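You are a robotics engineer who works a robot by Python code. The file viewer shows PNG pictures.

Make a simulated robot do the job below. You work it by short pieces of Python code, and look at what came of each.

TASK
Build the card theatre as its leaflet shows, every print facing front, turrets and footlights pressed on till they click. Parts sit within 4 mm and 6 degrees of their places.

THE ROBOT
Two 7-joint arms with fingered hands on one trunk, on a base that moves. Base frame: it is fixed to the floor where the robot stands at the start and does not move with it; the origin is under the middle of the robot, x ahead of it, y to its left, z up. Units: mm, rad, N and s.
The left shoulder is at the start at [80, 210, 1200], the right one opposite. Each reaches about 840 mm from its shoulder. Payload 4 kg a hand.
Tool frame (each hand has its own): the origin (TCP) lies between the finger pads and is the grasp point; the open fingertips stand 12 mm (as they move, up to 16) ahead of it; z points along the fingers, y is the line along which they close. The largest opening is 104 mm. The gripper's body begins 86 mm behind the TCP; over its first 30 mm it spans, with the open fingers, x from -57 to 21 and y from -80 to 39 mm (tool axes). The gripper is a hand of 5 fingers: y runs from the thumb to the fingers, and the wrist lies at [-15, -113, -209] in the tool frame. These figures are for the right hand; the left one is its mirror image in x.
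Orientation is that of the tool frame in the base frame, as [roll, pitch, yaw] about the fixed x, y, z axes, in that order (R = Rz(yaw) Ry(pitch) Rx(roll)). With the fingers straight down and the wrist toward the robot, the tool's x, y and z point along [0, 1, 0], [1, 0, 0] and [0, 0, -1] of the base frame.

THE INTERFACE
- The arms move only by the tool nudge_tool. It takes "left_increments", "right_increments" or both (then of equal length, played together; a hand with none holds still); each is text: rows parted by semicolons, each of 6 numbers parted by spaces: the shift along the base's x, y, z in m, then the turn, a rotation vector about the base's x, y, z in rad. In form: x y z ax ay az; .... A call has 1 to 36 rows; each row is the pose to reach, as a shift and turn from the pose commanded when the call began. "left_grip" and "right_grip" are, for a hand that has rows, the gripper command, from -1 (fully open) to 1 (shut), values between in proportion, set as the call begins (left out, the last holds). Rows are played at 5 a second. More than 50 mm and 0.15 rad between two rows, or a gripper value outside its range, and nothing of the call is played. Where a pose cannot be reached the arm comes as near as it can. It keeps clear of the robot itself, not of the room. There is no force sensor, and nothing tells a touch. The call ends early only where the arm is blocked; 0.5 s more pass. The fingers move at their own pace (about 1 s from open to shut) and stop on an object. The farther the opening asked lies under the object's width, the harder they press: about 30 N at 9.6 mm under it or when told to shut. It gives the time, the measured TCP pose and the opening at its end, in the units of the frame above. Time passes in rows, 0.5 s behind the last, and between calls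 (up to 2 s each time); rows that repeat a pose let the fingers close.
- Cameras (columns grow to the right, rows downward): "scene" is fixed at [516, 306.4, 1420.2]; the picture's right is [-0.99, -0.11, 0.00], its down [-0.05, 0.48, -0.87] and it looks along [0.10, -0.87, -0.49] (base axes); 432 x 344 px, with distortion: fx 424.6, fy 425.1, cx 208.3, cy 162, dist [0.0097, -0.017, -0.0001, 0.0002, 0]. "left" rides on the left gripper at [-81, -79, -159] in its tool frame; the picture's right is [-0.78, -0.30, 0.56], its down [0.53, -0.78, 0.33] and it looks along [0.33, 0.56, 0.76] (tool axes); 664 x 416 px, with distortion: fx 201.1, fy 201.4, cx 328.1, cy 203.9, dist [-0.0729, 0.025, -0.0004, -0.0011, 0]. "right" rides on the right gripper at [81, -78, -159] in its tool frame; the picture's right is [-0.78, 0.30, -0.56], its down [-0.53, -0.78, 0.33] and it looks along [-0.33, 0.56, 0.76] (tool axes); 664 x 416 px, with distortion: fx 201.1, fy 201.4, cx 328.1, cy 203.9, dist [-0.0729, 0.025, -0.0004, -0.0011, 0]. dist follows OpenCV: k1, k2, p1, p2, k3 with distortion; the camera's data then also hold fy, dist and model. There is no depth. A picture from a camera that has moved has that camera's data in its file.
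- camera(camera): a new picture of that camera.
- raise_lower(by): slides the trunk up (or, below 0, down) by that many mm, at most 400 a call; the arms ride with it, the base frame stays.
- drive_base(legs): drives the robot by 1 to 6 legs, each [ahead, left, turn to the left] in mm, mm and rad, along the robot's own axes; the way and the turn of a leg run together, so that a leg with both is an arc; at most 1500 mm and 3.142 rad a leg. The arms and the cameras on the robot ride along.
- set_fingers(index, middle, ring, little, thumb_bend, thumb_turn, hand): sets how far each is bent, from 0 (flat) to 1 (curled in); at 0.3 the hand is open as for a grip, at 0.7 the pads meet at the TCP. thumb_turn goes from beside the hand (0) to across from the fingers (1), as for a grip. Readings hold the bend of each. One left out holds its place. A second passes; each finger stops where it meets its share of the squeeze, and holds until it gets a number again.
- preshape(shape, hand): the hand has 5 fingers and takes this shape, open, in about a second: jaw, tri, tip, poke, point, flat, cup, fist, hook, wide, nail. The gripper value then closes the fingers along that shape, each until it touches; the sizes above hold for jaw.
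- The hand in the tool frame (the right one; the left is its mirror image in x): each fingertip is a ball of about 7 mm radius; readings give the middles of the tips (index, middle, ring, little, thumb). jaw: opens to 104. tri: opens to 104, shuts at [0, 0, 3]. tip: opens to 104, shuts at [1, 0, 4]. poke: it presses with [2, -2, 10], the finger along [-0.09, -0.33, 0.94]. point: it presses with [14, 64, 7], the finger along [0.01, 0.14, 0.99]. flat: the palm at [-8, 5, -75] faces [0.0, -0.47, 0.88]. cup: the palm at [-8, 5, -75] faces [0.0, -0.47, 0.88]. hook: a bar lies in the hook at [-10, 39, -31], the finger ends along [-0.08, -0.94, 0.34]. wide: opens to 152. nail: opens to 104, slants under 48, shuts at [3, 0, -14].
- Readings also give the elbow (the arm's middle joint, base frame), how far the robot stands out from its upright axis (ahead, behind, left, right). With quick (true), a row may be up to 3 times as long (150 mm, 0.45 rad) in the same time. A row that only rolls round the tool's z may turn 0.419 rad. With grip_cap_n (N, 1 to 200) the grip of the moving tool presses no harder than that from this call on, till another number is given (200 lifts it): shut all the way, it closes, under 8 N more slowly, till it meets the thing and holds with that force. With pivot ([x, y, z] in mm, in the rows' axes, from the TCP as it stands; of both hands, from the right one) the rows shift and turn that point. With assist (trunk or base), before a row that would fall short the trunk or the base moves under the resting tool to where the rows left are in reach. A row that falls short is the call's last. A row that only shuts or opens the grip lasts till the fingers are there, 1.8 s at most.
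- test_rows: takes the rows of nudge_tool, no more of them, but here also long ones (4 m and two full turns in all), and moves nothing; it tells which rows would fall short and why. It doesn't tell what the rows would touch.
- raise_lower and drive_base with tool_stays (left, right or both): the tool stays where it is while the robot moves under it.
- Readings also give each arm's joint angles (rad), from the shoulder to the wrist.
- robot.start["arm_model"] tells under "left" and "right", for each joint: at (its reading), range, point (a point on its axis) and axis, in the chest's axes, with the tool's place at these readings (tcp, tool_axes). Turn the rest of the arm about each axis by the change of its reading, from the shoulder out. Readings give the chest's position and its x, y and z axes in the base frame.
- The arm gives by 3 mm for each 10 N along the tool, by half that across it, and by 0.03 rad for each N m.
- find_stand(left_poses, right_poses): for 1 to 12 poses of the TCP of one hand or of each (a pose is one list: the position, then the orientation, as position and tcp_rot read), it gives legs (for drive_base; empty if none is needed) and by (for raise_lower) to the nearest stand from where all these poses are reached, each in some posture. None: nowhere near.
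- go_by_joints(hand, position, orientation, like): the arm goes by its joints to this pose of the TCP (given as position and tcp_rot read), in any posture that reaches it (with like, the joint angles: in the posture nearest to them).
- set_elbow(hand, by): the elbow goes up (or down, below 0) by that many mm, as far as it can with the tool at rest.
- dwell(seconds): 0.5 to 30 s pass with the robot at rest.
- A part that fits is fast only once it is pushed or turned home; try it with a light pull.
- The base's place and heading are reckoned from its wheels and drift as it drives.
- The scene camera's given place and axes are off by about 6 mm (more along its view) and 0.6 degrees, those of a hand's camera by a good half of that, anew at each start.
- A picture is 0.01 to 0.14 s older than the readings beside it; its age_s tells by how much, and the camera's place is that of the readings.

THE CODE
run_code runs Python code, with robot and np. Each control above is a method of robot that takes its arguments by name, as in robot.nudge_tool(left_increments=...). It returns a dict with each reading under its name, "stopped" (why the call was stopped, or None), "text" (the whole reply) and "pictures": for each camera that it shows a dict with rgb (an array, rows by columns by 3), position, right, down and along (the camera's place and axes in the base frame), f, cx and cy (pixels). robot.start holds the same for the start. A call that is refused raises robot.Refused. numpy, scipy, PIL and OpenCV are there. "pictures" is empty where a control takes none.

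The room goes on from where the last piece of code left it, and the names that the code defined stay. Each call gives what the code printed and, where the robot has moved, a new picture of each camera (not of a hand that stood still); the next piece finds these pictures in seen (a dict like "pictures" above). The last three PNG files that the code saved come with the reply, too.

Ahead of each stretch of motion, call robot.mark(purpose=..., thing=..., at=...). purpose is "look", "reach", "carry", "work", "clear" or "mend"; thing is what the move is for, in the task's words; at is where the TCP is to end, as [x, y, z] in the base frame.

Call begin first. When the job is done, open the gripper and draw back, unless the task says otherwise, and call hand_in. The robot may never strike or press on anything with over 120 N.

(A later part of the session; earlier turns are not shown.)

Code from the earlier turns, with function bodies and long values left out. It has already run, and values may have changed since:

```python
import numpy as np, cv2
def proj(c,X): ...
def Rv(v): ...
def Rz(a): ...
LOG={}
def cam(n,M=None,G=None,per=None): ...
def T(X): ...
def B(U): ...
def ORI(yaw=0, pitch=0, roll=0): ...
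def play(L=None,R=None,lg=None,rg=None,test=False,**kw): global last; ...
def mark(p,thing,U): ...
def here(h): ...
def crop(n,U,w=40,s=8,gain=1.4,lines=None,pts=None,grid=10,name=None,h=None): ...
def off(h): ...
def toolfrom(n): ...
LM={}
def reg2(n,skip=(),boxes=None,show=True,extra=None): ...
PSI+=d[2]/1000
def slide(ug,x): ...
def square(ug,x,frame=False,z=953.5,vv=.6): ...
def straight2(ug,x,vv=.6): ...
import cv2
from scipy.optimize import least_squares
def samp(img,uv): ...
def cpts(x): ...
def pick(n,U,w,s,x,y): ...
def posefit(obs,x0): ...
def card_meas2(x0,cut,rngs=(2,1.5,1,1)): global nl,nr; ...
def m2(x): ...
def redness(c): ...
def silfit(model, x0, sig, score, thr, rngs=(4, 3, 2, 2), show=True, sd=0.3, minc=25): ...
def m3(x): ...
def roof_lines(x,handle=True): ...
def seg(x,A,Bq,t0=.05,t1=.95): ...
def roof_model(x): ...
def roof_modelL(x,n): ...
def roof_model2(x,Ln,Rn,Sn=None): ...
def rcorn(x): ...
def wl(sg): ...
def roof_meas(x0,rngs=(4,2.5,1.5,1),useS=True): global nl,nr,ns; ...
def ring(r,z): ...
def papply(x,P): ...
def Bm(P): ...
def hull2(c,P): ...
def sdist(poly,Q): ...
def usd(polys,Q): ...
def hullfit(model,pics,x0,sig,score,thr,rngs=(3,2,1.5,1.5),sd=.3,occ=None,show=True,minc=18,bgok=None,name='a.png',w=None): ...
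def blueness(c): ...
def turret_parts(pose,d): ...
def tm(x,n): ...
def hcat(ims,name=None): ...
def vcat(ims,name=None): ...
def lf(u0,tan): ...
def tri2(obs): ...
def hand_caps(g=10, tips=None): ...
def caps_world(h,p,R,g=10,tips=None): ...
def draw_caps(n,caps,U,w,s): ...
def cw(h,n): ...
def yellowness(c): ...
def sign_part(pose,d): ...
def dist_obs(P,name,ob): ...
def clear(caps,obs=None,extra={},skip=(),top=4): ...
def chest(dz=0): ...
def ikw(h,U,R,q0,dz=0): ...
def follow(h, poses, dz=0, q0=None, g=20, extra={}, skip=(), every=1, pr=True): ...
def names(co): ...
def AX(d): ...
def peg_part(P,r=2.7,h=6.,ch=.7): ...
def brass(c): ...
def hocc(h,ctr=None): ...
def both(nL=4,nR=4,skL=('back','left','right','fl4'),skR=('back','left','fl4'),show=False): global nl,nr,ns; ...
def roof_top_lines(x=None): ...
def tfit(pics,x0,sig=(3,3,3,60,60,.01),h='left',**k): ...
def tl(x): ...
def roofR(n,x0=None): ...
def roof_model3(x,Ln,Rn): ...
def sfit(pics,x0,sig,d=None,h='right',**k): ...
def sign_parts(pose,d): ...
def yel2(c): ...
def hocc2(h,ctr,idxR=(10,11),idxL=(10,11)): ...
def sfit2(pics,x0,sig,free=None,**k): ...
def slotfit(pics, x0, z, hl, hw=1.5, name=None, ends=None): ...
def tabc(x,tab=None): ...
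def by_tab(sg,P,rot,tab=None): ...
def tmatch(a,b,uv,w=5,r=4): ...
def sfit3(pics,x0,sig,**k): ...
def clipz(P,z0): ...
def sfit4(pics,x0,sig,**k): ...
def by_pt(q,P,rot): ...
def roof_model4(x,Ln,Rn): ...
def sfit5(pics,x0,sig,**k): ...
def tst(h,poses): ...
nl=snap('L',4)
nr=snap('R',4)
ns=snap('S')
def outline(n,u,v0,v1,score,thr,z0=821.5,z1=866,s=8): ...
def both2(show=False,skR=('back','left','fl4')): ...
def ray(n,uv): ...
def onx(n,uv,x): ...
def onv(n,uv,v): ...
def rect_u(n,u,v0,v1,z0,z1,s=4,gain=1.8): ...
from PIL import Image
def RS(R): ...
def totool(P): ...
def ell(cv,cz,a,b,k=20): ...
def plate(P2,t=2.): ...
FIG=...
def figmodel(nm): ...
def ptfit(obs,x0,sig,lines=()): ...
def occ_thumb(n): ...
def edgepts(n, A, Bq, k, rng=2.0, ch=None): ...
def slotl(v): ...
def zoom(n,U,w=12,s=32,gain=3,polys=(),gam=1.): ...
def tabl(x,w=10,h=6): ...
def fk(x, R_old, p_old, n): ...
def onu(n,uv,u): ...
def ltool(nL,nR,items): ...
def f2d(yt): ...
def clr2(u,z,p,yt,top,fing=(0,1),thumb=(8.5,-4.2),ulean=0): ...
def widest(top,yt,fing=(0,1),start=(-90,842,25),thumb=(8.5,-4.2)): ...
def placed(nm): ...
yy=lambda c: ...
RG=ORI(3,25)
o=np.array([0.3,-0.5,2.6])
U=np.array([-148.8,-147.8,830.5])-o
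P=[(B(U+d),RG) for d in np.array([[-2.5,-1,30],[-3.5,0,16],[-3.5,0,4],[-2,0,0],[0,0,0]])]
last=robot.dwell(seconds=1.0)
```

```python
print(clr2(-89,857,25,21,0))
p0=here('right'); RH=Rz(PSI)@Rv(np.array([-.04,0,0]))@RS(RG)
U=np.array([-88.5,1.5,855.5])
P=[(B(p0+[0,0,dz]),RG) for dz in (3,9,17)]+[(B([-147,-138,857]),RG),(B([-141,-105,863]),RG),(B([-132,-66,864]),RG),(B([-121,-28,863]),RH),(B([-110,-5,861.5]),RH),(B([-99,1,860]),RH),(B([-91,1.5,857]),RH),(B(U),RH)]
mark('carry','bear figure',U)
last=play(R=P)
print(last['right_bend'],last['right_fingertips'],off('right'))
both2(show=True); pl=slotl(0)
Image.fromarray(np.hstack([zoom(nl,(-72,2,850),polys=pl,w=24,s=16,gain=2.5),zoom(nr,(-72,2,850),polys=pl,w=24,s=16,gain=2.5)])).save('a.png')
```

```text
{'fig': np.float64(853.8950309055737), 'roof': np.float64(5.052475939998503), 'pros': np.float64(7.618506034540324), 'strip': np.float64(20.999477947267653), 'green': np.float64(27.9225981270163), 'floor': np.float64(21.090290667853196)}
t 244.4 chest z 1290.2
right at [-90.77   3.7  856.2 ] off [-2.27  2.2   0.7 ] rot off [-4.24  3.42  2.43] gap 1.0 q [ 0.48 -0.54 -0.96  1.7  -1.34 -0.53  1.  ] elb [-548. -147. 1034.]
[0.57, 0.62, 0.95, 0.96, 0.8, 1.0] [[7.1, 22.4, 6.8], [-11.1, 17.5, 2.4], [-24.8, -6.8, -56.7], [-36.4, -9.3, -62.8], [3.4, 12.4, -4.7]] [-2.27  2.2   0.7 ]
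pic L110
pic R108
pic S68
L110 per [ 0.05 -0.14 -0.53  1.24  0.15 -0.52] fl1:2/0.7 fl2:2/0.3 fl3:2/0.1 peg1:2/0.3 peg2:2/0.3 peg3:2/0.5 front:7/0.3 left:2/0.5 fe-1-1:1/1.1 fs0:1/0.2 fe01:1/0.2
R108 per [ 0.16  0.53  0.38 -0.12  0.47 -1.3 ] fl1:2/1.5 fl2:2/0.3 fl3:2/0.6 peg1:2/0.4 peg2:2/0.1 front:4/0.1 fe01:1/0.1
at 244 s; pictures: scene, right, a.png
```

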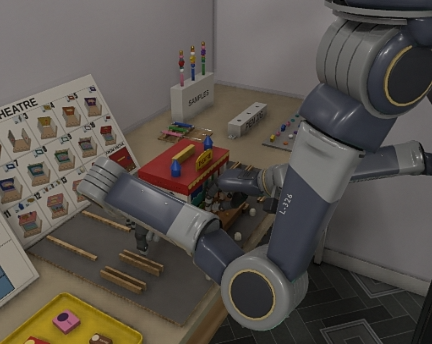

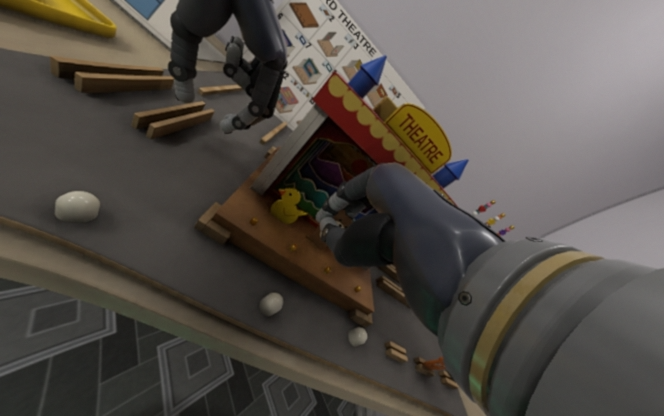

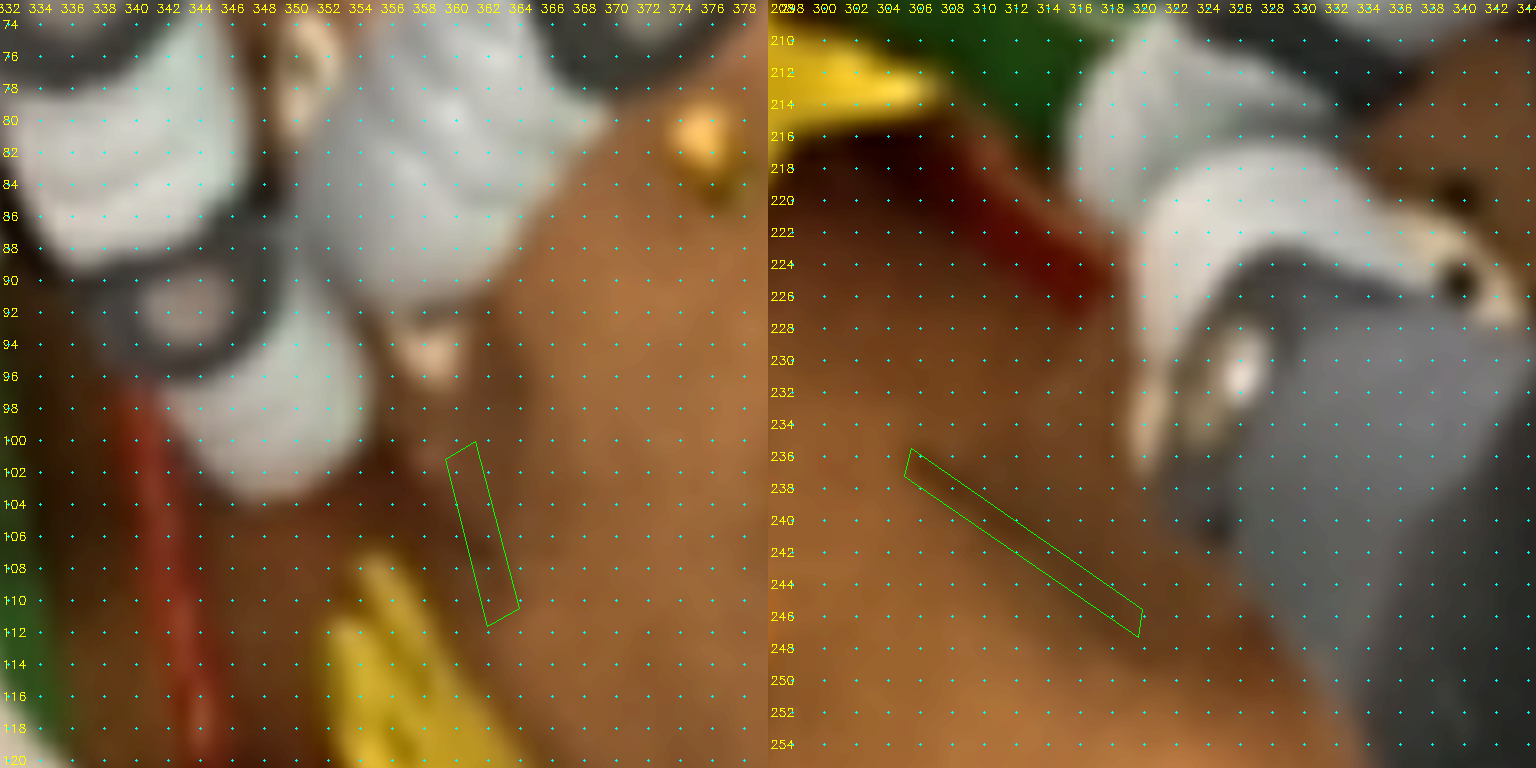

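```python
def enh(n,U,w=30,s=12,polys=(),mode=0):
    uv=proj(cam(n),B(U)); o=np.round(uv-w).astype(int); N=2*w*s
    gx,gy=np.meshgrid((np.arange(N)+.5)/s-.5+o[0],(np.arange(N)+.5)/s-.5+o[1])
    im=cv2.remap(LOG[n]['rgb'].astype(np.float32),gx.astype(np.float32),gy.astype(np.float32),cv2.INTER_CUBIC).clip(0,255)
    if mode==0: im=np.clip((im-[25,10,0])*[4,6,10],0,255)
    else:
        r=(im[...,2]+2)/(im[...,0]+8); im=cv2.applyColorMap(np.clip((r-.1)/.35*255,0,255).astype(np.uint8),cv2.COLORMAP_TURBO)[...,::-1]
    im=im.astype(np.uint8).copy(); f=lambda q:tuple(np.round((np.array(q)-o+.5)*s).astype(int).tolist())
    for x in range(o[0],o[0]+2*w):
        if x%5==0: cv2.putText(im,str(x),(f((x,0))[0]-12,12),0,.4,(0,255,0),1)
    for y in range(o[1],o[1]+2*w):
        if y%5==0:
            cv2.putText(im,str(y),(2,f((0,y))[1]+4),0,.4,(0,255,0),1)
            for x in range(o[0],o[0]+2*w):
                if x%5==0: cv2.circle(im,f((x,y)),1,(0,255,255),-1)
    for k,P in enumerate(polys):
        q=proj(cam(n),Bm(P))
        for a,b in zip(q[:-1],q[1:]): cv2.line(im,f(a),f(b),[(0,255,0),(255,0,255),(0,200,255)][k%3],1)
    return im
Image.fromarray(np.vstack([np.hstack([enh(nl,(-73,0,858)),enh(nr,(-73,0,856))]),np.hstack([zoom(nl,(-73,0,858),w=30,s=12,gain=2.2),zoom(nr,(-73,0,856),w=30,s=12,gain=2.2)])])).save('a.png')
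crop(ns,(-73,0,858),w=30,s=12,gain=2.5,name='b.png')
```

```text
at 244 s; pictures: a.png, b.png
```

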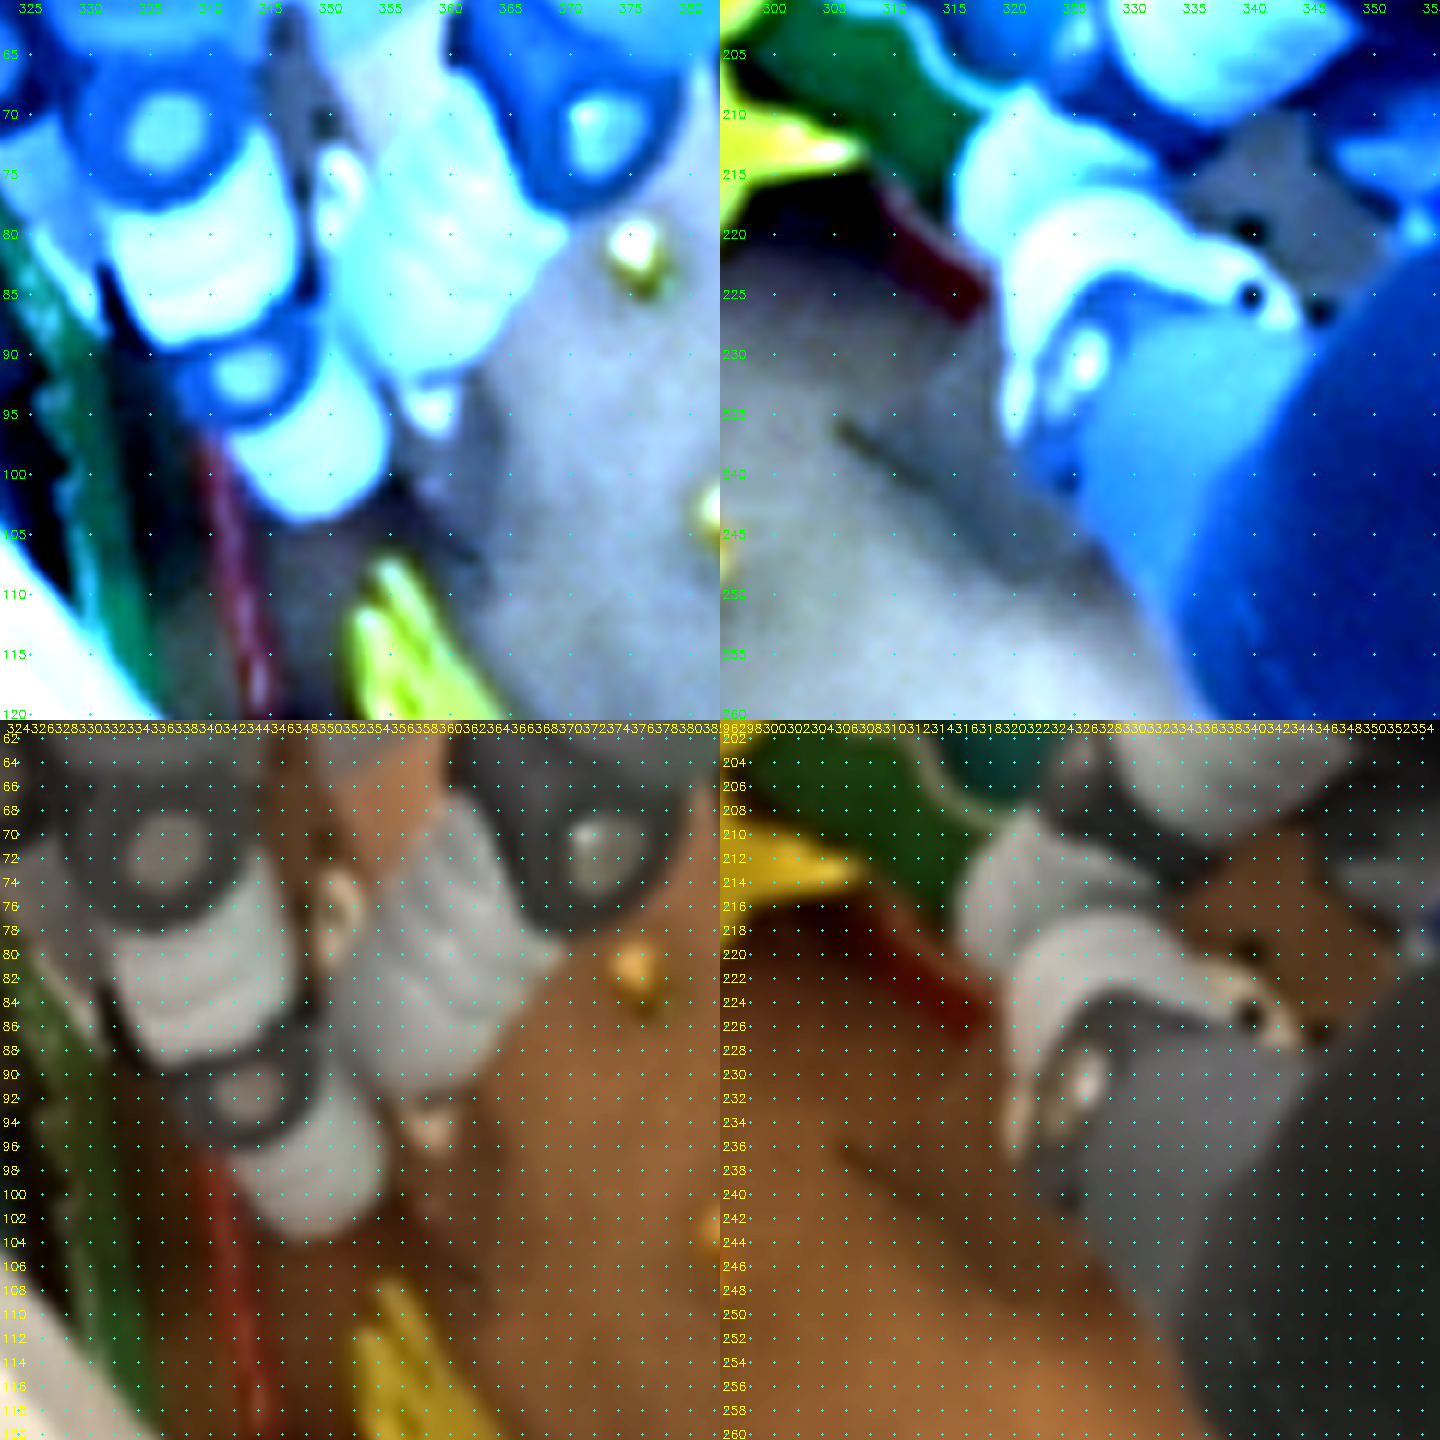

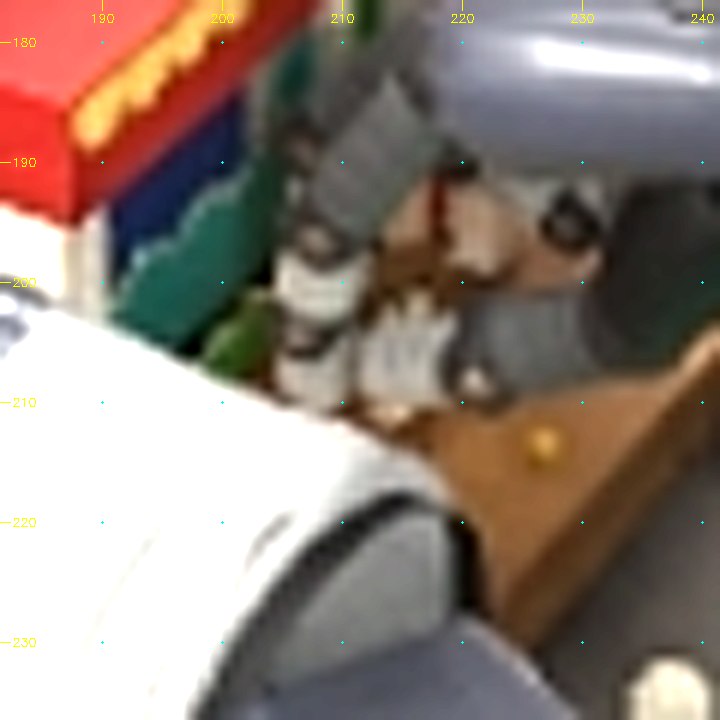

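```python
from scipy import ndimage as ndi
# print texture of the bear (own frame: v from the middle, z from the tab's bottom)
def texture(n,xh,V=20,Z=56,s=4):
    vs=np.arange(-V,V+.01,1/s); zs=np.arange(0,Z+.01,1/s); VV,ZZ=np.meshgrid(vs,zs)
    P=papply(xh,np.stack([np.full(VV.size,-1.),VV.ravel(),ZZ.ravel()],1)); uv=proj(cam(n),Bm(P))
    return cv2.remap(LOG[n]['rgb'].astype(np.float32),uv[:,0].reshape(VV.shape).astype(np.float32),uv[:,1].reshape(VV.shape).astype(np.float32),cv2.INTER_CUBIC)
xh=np.array([-131.1,-150.0,811.4,0,-90,0.])
tb=[texture(n,xh) for n in ('R92','R97','R104')]
im=np.hstack([np.clip(t[::-1,::-1]*2,0,255).astype(np.uint8) for t in tb]); im=cv2.resize(im,None,fx=3,fy=3,interpolation=cv2.INTER_CUBIC)
for k in range(3):
    for v in range(-15,16,5):
        for z in range(0,56,5): cv2.circle(im,(int(((20-v)*4+.5+161*k)*3),int(((56-z)*4+.5)*3)),1,(0,255,255),-1)
Image.fromarray(im).save('a.png')
def blob(n,uv,r=2.2):
    img=LOG[n]['rgb'].astype(float).sum(2); uv=np.array(uv,float)
    for _ in range(4):
        g=np.mgrid[-r:r+.01:.25,-r:r+.01:.25].reshape(2,-1).T; g=g[np.linalg.norm(g,axis=1)<=r]
        val=samp(LOG[n]['rgb'],uv+g).sum(1); w=np.clip(np.percentile(val,45)-val,0,None); uv=uv+(g*w[:,None]).sum(0)/w.sum()
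    return uv
for uv in ((339.7,219.7),(345.3,226.3),(339.8,225)): print(blob(nr,uv).round(2))
```

```text
[339.8  219.66]
[345.71 226.59]
[339.7  225.43]
at 244 s; pictures: a.png
```

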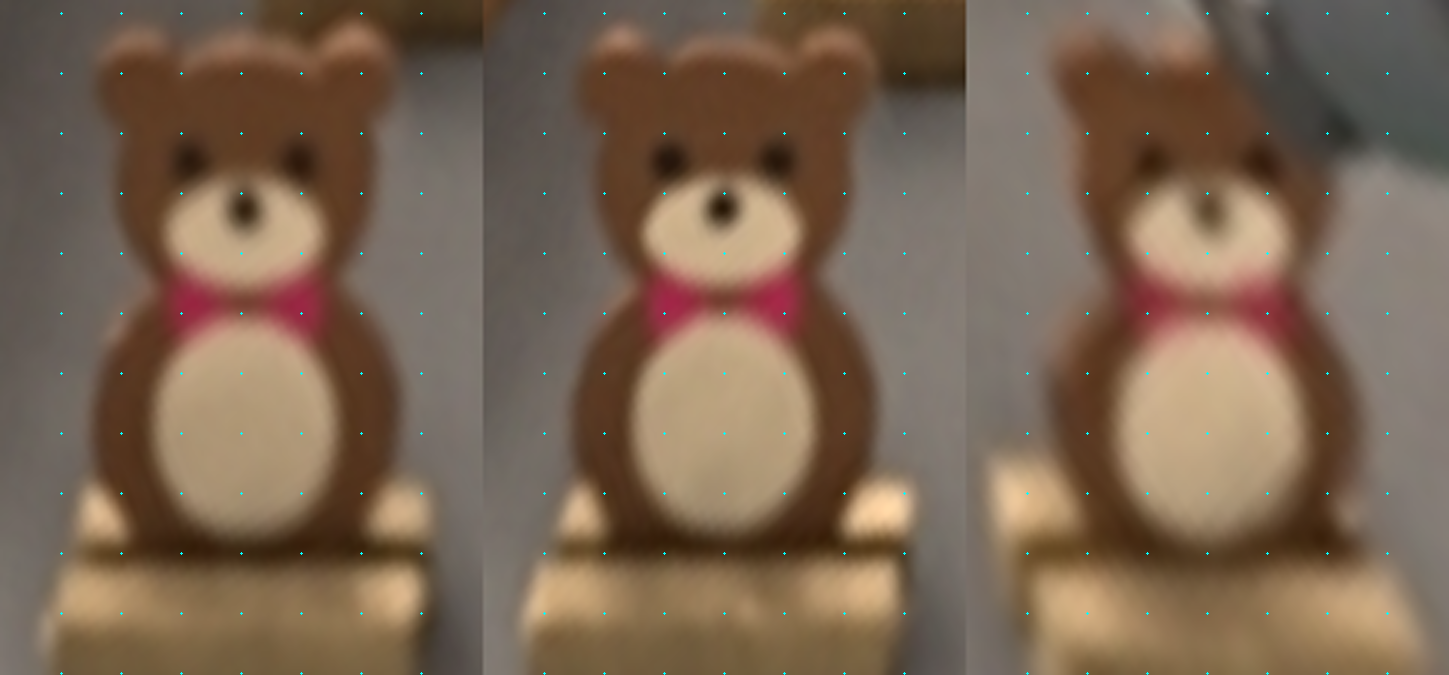

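```python
FIG['bear']=[ell(0,42,10.8,10.8),ell(8.5,49,3.8,3.8,10),ell(-8.5,49,3.8,3.8,10),ell(0,21,12.7,13.5),[(-10,0),(10,0),(10,12),(-10,12)]]
def face(P2): P2=np.atleast_2d(np.array(P2,float)); return np.c_[np.full(len(P2),-1.),P2]
MUZ=face(ell(0,36.8,6.7,4.8,48)); BEL=face(ell(0,20.4,7.7,9.3,64))
def curvefit(pts,curves,x0,sig,show=True):
    x0=np.array(x0,float); sig=np.array(sig,float)
    def f(x):
        r=[(proj(cam(n),B(papply(x,P)))-np.array(uv))/s for n,P,uv,s in pts]
        for n,C,uv,s in curves: r.append(usd([hull2(cam(n),papply(x,C))],np.atleast_2d(np.array(uv,float)))/s)
        return np.concatenate(r+[(x-x0)/sig])
    s=least_squares(f,x0,x_scale=sig,loss='soft_l1')
    if show: print('x',s.x.round(1),'\nsd',np.sqrt(np.diag(np.linalg.inv(s.jac.T@s.jac))).round(1),'\nres',s.fun.round(1))
    return s.x
def rim(n,c,angs,rmax=6):
    # edge points of a light patch, along rays from c (pixels)
    out=[]
    for a in angs:
        d=np.array([np.cos(np.radians(a)),np.sin(np.radians(a))]); s=np.arange(0,rmax,.1); g=samp(LOG[n]['rgb'],np.array(c)+s[:,None]*d).sum(1)
        hi=g[:25].max(); i0=g[:25].argmax(); lo=np.percentile(g[i0:],15); m=[i for i in range(i0,len(s)-1) if g[i]>=(hi+lo)/2>g[i+1]]
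        if m: out.append(np.array(c)+d*s[m[0]])
    return np.array(out)
def bear_show(x,name='a.png'):
    pl_=slotl(0)+[papply(x,np.r_[C,C[:1]]) for C in (MUZ,BEL)]+[papply(x,face(np.r_[np.array(P,float),np.array(P,float)[:1]])) for P in FIG['bear']]
    Image.fromarray(np.hstack([enh(nl,x[:3]+[0,0,22],w=26,s=15,polys=pl_),zoom(nr,x[:3]+[0,0,22],w=26,s=15,gain=2.5,polys=pl_)])).save(name)
bR=np.r_[rim(nr,(320.4,232),[180]),rim(nr,(320.4,234),[180]),rim(nr,(320.3,235),[150,120])]
bL=rim(nl,(358.3,94.2),[10,45,80,110,150]); mL=np.r_[rim(nl,(350.5,74),[200,240,270,310]),rim(nl,(350,79.5),[180,140,100])]
print(bR.round(1),bL.round(1),mL.round(1))
xb=curvefit([(nr,face((4.5,42.8))[0],(339.8,219.66),.3),(nr,face((-4.5,42.8))[0],(345.7,226.6),.4),(nr,face((0,38.7))[0],(339.7,225.4),.3)],[(nr,BEL,bR,.5),(nl,BEL,bL,.5),(nl,MUZ,mL,.5)],[-74,0,837,-40,-80,-250],[5,5,5,200,200,300])
bear_show(xb)
```

```text
[[319.4 232. ]
 [319.2 234. ]
 [319.3 235.6]
 [319.6 236.3]] [[360.2  94.5]
 [359.9  95.8]
 [358.7  96.3]
 [357.7  96. ]
 [356.9  95. ]] [[349.7  73.7]
 [350.   73.1]
 [350.5  73.1]
 [351.1  73.3]
 [349.3  79.5]
 [349.3  80.1]
 [349.7  81.2]]
x [ -75.3   -0.9  835.4   42.6  -33.7 -263.2] 
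sd [ 0.5  0.7  0.3 18.  16.3 37.6] 
res [-0.4  0.6  0.1 -0.2  0.  -0.3  0.3 -0.1 -0.2 -0.1 -0.  -0.4 -0.9  0.  -0.  -1.1 -0.8 -0.3  0.2 -0.2  0.1  0.1 -0.3 -0.2 -0.3  0.4  0.2 -0. ]
at 244 s; pictures: a.png
```

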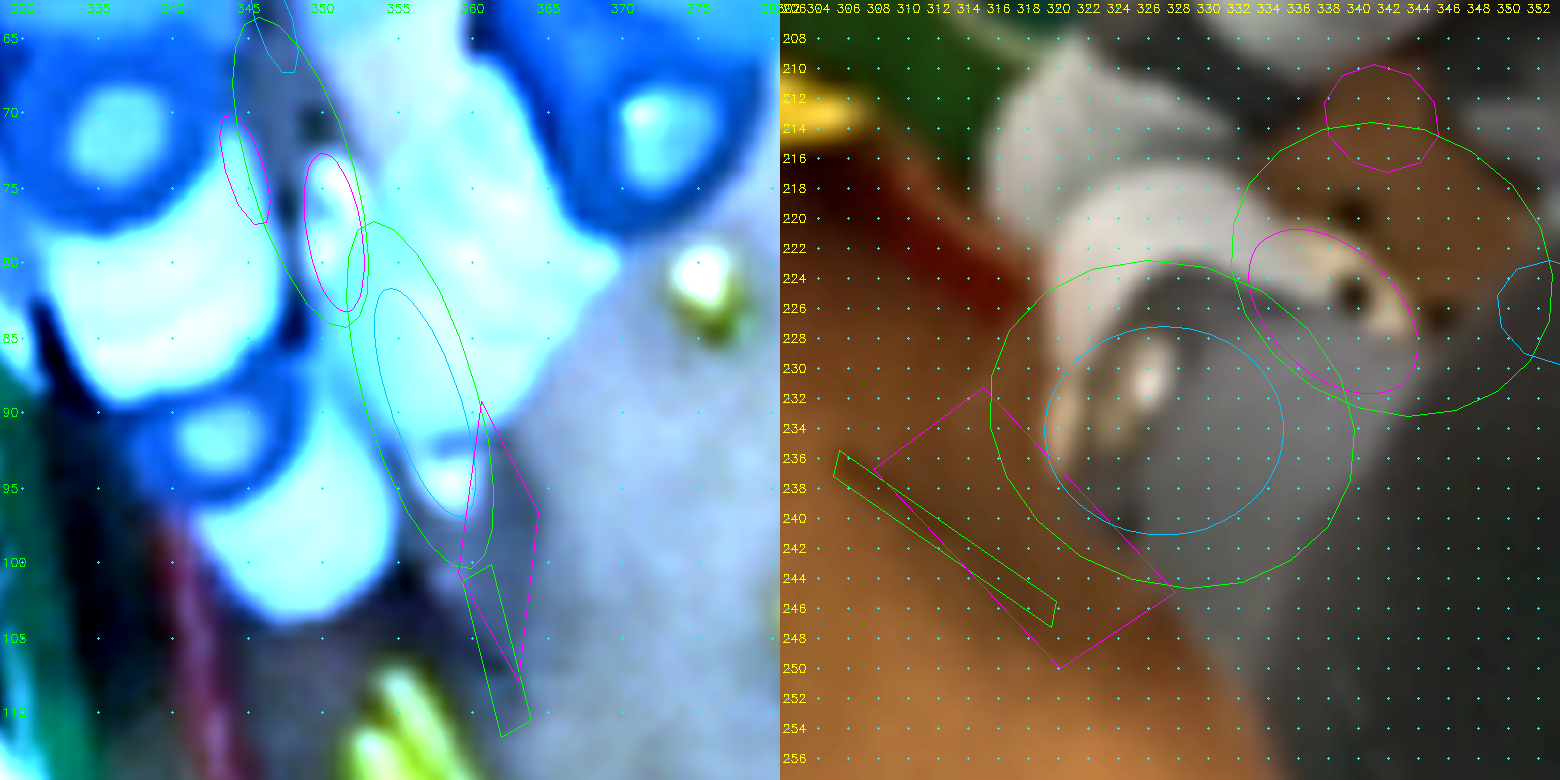

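```python
mark('mend','bear figure',here('right'))
last=robot.set_fingers(middle=0.565,hand='right')
print(last['right_bend'],last['right_fingertips'],off('right'))
both2()
Image.fromarray(np.vstack([np.hstack([enh(nl,(-73,0,858)),enh(nr,(-73,0,856))]),np.hstack([zoom(nl,(-73,0,858),w=30,s=12,gain=2.2),zoom(nr,(-73,0,856),w=30,s=12,gain=2.2)])])).save('a.png')
```

```text
[0.58, 0.57, 0.95, 0.96, 0.81, 1.0] [[7.2, 20.2, 4.7], [-10.7, 24.5, 2.3], [-24.8, -6.8, -56.7], [-36.4, -9.3, -62.8], [5.1, 12.9, -5.8]] [-2.45  2.11  0.9 ]
pic L111
pic R109
pic S69
Traceback (most recent call last):
  File "code218", line 4, in <module>
    both2()
    ~~~~~^^
  File "code182", line 7, in both2
    both(skL=('back','right','fl4'),skR=skR,show=show)
    ~~~~^^^^^^^^^^^^^^^^^^^^^^^^^^^^^^^^^^^^^^^^^^^^^^
  File "code145", line 17, in both
    reg2(nl,skip=skL,show=show); reg2(nr,skip=skR,show=show)
    ~~~~^^^^^^^^^^^^^^^^^^^^^^^
  File "code216", line 15, in blob
    img=LOG[n]['rgb'].astype(float).sum(2); uv=np.array(uv,float)
        ~~~^^^
TypeError: unhashable type: 'dict'
at 246 s; pictures: scene
```

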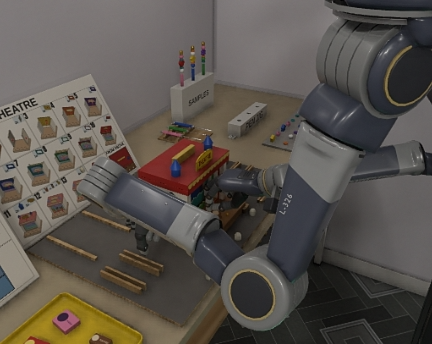

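```python
darkblob=blob
import gc,types,dis,linecache
old=[o for o in gc.get_objects() if isinstance(o,types.FunctionType) and o.__name__=='blob' and o is not darkblob]
print(old)
cand=[k for k,v in linecache.cache.items() if k.startswith('code') and any('def blob' in l for l in v[2])]; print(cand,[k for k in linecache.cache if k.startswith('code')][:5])
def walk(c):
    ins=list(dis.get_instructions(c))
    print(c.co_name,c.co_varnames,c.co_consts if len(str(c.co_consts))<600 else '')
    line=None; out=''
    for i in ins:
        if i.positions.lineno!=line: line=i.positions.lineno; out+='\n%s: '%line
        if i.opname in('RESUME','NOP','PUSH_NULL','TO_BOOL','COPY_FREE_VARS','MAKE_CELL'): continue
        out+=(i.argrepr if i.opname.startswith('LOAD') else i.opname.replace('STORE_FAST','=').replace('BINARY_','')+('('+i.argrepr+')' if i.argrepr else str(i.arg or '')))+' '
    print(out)
walk(reg2.__code__)
print(LM)
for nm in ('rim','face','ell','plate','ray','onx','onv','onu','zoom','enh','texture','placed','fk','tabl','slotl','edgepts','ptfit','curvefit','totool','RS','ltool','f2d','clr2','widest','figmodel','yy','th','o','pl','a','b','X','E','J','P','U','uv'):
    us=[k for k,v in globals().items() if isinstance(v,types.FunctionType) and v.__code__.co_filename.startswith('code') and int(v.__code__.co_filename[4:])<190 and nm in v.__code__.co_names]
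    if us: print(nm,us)
```

```text
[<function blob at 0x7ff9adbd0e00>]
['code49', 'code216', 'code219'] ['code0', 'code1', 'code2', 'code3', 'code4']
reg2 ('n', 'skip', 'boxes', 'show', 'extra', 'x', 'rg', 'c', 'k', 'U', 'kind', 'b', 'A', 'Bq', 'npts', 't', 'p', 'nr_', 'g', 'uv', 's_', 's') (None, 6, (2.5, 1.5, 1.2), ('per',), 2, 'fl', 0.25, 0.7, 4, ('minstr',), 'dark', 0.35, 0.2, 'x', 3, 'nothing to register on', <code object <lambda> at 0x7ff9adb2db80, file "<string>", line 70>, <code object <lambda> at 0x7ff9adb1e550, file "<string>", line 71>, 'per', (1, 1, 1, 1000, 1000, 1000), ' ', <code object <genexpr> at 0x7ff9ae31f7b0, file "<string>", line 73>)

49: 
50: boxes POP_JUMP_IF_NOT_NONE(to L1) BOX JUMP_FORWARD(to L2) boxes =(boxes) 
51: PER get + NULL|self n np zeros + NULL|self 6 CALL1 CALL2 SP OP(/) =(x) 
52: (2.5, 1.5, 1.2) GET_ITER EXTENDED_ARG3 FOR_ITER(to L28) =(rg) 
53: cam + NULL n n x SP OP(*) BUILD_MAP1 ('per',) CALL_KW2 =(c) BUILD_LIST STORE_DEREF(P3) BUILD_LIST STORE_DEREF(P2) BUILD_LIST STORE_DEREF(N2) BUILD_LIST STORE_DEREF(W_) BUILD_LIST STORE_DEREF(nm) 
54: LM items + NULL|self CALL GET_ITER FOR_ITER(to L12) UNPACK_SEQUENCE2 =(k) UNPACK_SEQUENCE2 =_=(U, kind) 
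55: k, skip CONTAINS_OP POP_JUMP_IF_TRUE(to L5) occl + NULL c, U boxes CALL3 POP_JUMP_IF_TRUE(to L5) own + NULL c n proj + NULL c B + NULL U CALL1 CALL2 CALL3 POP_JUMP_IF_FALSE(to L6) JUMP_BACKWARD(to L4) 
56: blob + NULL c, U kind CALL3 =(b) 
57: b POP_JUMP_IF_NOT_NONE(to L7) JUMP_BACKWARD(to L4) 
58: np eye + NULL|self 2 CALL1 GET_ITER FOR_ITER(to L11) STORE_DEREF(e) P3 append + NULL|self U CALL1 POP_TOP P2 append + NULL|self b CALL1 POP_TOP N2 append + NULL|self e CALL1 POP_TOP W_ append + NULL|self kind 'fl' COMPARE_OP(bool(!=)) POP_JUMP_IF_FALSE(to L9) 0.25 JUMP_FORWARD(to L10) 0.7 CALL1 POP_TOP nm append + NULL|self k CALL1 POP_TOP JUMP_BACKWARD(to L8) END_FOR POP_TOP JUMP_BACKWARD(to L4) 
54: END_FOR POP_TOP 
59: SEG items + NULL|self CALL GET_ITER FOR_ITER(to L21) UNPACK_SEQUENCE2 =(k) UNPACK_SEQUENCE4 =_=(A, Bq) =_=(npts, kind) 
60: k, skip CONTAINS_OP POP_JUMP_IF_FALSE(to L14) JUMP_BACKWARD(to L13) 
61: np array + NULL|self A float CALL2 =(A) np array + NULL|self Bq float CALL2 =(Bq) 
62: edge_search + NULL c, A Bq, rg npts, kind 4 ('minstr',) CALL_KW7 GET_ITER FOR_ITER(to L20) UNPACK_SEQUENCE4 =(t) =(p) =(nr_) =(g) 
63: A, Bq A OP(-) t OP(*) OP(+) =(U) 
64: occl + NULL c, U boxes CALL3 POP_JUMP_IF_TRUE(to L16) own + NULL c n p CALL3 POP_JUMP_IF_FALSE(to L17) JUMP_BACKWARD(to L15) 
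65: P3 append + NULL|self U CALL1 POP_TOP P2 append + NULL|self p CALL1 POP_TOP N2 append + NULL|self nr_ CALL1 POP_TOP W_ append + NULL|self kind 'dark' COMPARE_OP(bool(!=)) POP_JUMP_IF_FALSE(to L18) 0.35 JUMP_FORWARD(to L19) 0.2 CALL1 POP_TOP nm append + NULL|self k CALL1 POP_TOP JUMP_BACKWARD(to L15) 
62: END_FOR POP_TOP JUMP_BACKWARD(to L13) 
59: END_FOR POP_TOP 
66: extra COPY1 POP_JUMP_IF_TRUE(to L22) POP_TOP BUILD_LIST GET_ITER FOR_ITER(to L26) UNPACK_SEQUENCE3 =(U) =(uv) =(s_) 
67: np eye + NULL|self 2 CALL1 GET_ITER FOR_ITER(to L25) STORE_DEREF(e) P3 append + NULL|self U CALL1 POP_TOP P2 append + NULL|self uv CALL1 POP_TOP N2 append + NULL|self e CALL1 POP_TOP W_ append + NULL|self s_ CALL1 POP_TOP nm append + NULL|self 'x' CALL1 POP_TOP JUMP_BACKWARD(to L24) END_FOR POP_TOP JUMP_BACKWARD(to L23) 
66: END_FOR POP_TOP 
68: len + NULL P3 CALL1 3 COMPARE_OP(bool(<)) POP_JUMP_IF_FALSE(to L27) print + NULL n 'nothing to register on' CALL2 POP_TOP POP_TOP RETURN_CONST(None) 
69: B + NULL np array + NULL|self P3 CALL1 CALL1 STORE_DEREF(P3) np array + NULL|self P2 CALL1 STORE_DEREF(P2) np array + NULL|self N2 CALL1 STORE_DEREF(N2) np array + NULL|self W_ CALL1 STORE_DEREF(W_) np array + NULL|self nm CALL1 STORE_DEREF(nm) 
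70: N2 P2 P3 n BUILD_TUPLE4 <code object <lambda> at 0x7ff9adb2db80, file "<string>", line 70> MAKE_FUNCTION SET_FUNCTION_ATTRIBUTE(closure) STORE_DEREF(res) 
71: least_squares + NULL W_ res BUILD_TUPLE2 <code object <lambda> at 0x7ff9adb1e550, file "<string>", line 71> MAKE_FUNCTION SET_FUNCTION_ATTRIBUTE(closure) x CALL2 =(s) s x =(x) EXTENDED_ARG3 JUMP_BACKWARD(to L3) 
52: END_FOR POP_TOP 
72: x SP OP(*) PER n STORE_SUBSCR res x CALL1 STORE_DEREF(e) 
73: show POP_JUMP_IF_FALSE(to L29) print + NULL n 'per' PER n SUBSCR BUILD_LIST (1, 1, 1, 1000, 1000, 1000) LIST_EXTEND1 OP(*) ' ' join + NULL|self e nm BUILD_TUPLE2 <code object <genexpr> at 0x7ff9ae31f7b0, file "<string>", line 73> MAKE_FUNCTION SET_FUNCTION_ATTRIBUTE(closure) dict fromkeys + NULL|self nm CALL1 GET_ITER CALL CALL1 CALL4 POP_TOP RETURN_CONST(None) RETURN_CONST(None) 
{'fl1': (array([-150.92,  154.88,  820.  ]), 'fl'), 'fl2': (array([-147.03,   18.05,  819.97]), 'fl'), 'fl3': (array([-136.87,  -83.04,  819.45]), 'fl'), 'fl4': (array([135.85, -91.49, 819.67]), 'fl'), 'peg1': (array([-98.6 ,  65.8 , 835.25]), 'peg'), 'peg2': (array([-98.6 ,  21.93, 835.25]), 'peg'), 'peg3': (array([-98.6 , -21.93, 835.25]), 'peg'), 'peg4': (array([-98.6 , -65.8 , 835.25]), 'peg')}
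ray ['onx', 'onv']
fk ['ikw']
at 246 s; pictures: none, as the robot has not moved
```

```python
blob=old[0]; fkpart=fk
oldfk=[o for o in gc.get_objects() if isinstance(o,types.FunctionType) and o.__name__=='fk' and o is not fkpart]; print(oldfk)
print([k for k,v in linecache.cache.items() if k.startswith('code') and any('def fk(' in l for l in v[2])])
if oldfk: fk=oldfk[0]
del old
print(nl,nr); reg2(nl,skip=('back','right','fl4')); reg2(nr,skip=('back','left','fl4'))
Image.fromarray(np.vstack([np.hstack([enh(nl,(-73,0,858)),enh(nr,(-73,0,856))]),np.hstack([zoom(nl,(-73,0,858),w=30,s=12,gain=2.2),zoom(nr,(-73,0,856),w=30,s=12,gain=2.2)])])).save('a.png')
```

```text
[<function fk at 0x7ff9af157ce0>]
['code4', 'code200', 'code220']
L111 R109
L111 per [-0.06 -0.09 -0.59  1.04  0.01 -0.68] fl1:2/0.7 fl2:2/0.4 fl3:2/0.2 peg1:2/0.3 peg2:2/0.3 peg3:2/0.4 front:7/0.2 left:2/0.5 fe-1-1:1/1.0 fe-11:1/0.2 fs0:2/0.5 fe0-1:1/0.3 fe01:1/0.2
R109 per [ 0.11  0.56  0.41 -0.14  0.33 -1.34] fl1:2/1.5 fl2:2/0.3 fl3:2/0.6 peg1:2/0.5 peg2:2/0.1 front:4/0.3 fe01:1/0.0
at 246 s; pictures: a.png
```

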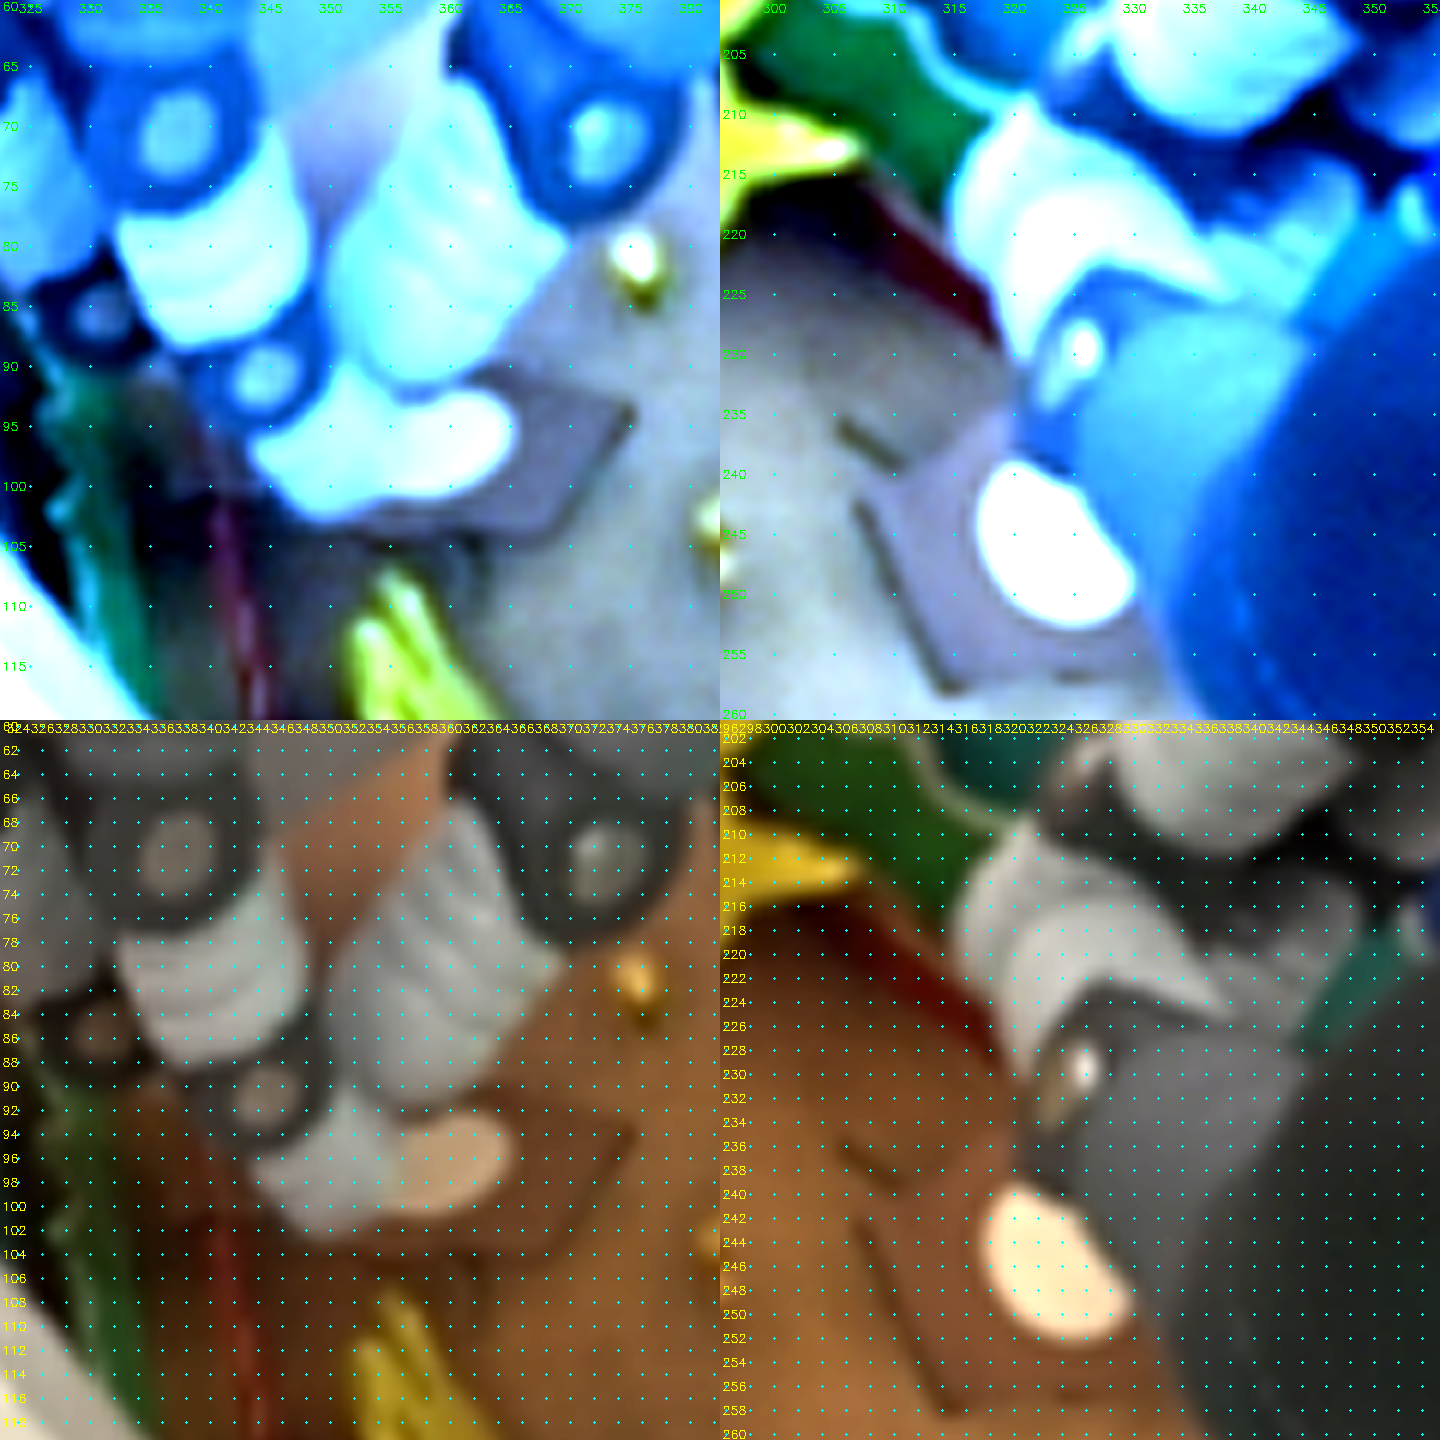

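```python
bR=rim(nr,(323,246),list(range(60,260,15)),rmax=10); bL=rim(nl,(360,96.5),list(range(-60,120,15)),rmax=8)
xb=curvefit([(nr,face((10,0))[0],(307.7,241),.6),(nr,face((-10,0))[0],(314.8,257),.6),(nl,face((10,0))[0],(367.7,103.8),.6),(nl,face((-10,0))[0],(374.7,93),.6)],[(nr,BEL,bR,.4),(nl,BEL,bL,.4)],[-85,0,834,0,1300,-400],[9,9,5,600,600,600])
Rb=Rv(xb[3:6]/1000); print(Rb.round(2)); 
for nm,q in dict(tabL=(0,10,0),tabR=(0,-10,0),belly=(0,0,20),neck=(0,0,31),head=(0,0,42),earL=(0,8.5,52),earR=(0,-8.5,52)).items(): print(nm,papply(xb,q).round(1))
bear_show(xb); crop(ns,(-70,0,850),w=30,s=12,gain=2.5,name='b.png'); crop(nl,(-60,0,850),w=60,s=7,gain=2.5,name='c.png')
```

```text
x [ -86.5    1.1  834.4  630.9 1336.  -509. ] 
sd [ 0.4  0.5  0.6 30.6 41.1 39.8] 
res [-0.2 -0.6  0.5  2.6 -0.6  1.   1.6 -0.3 -0.5 -0.3 -0.  -0.   0.4  0.4  0.2  0.2  0.3  0.5  0.4  0.1 -0.1 -2.5  0.1  0.1 -0.2 -0.3 -0.3 -0.3 -0.3 -0.2 -0.3
  0.   0.1 -0.3 -0.2  0.1  0.1  1.1  0.1 -0.2]
[[ 0.17  0.67  0.72]
 [ 0.02  0.73 -0.68]
 [-0.99  0.13  0.11]]
tabL [-79.9   8.5 835.7]
tabR [-93.2  -6.2 833.1]
belly [-72.1 -12.5 836.6]
neck [-64.1 -20.  837.9]
head [-56.1 -27.4 839.1]
earL [-43.2 -28.  841.4]
earR [-54.6 -40.5 839.2]
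at 246 s; pictures: a.png, b.png, c.png
```

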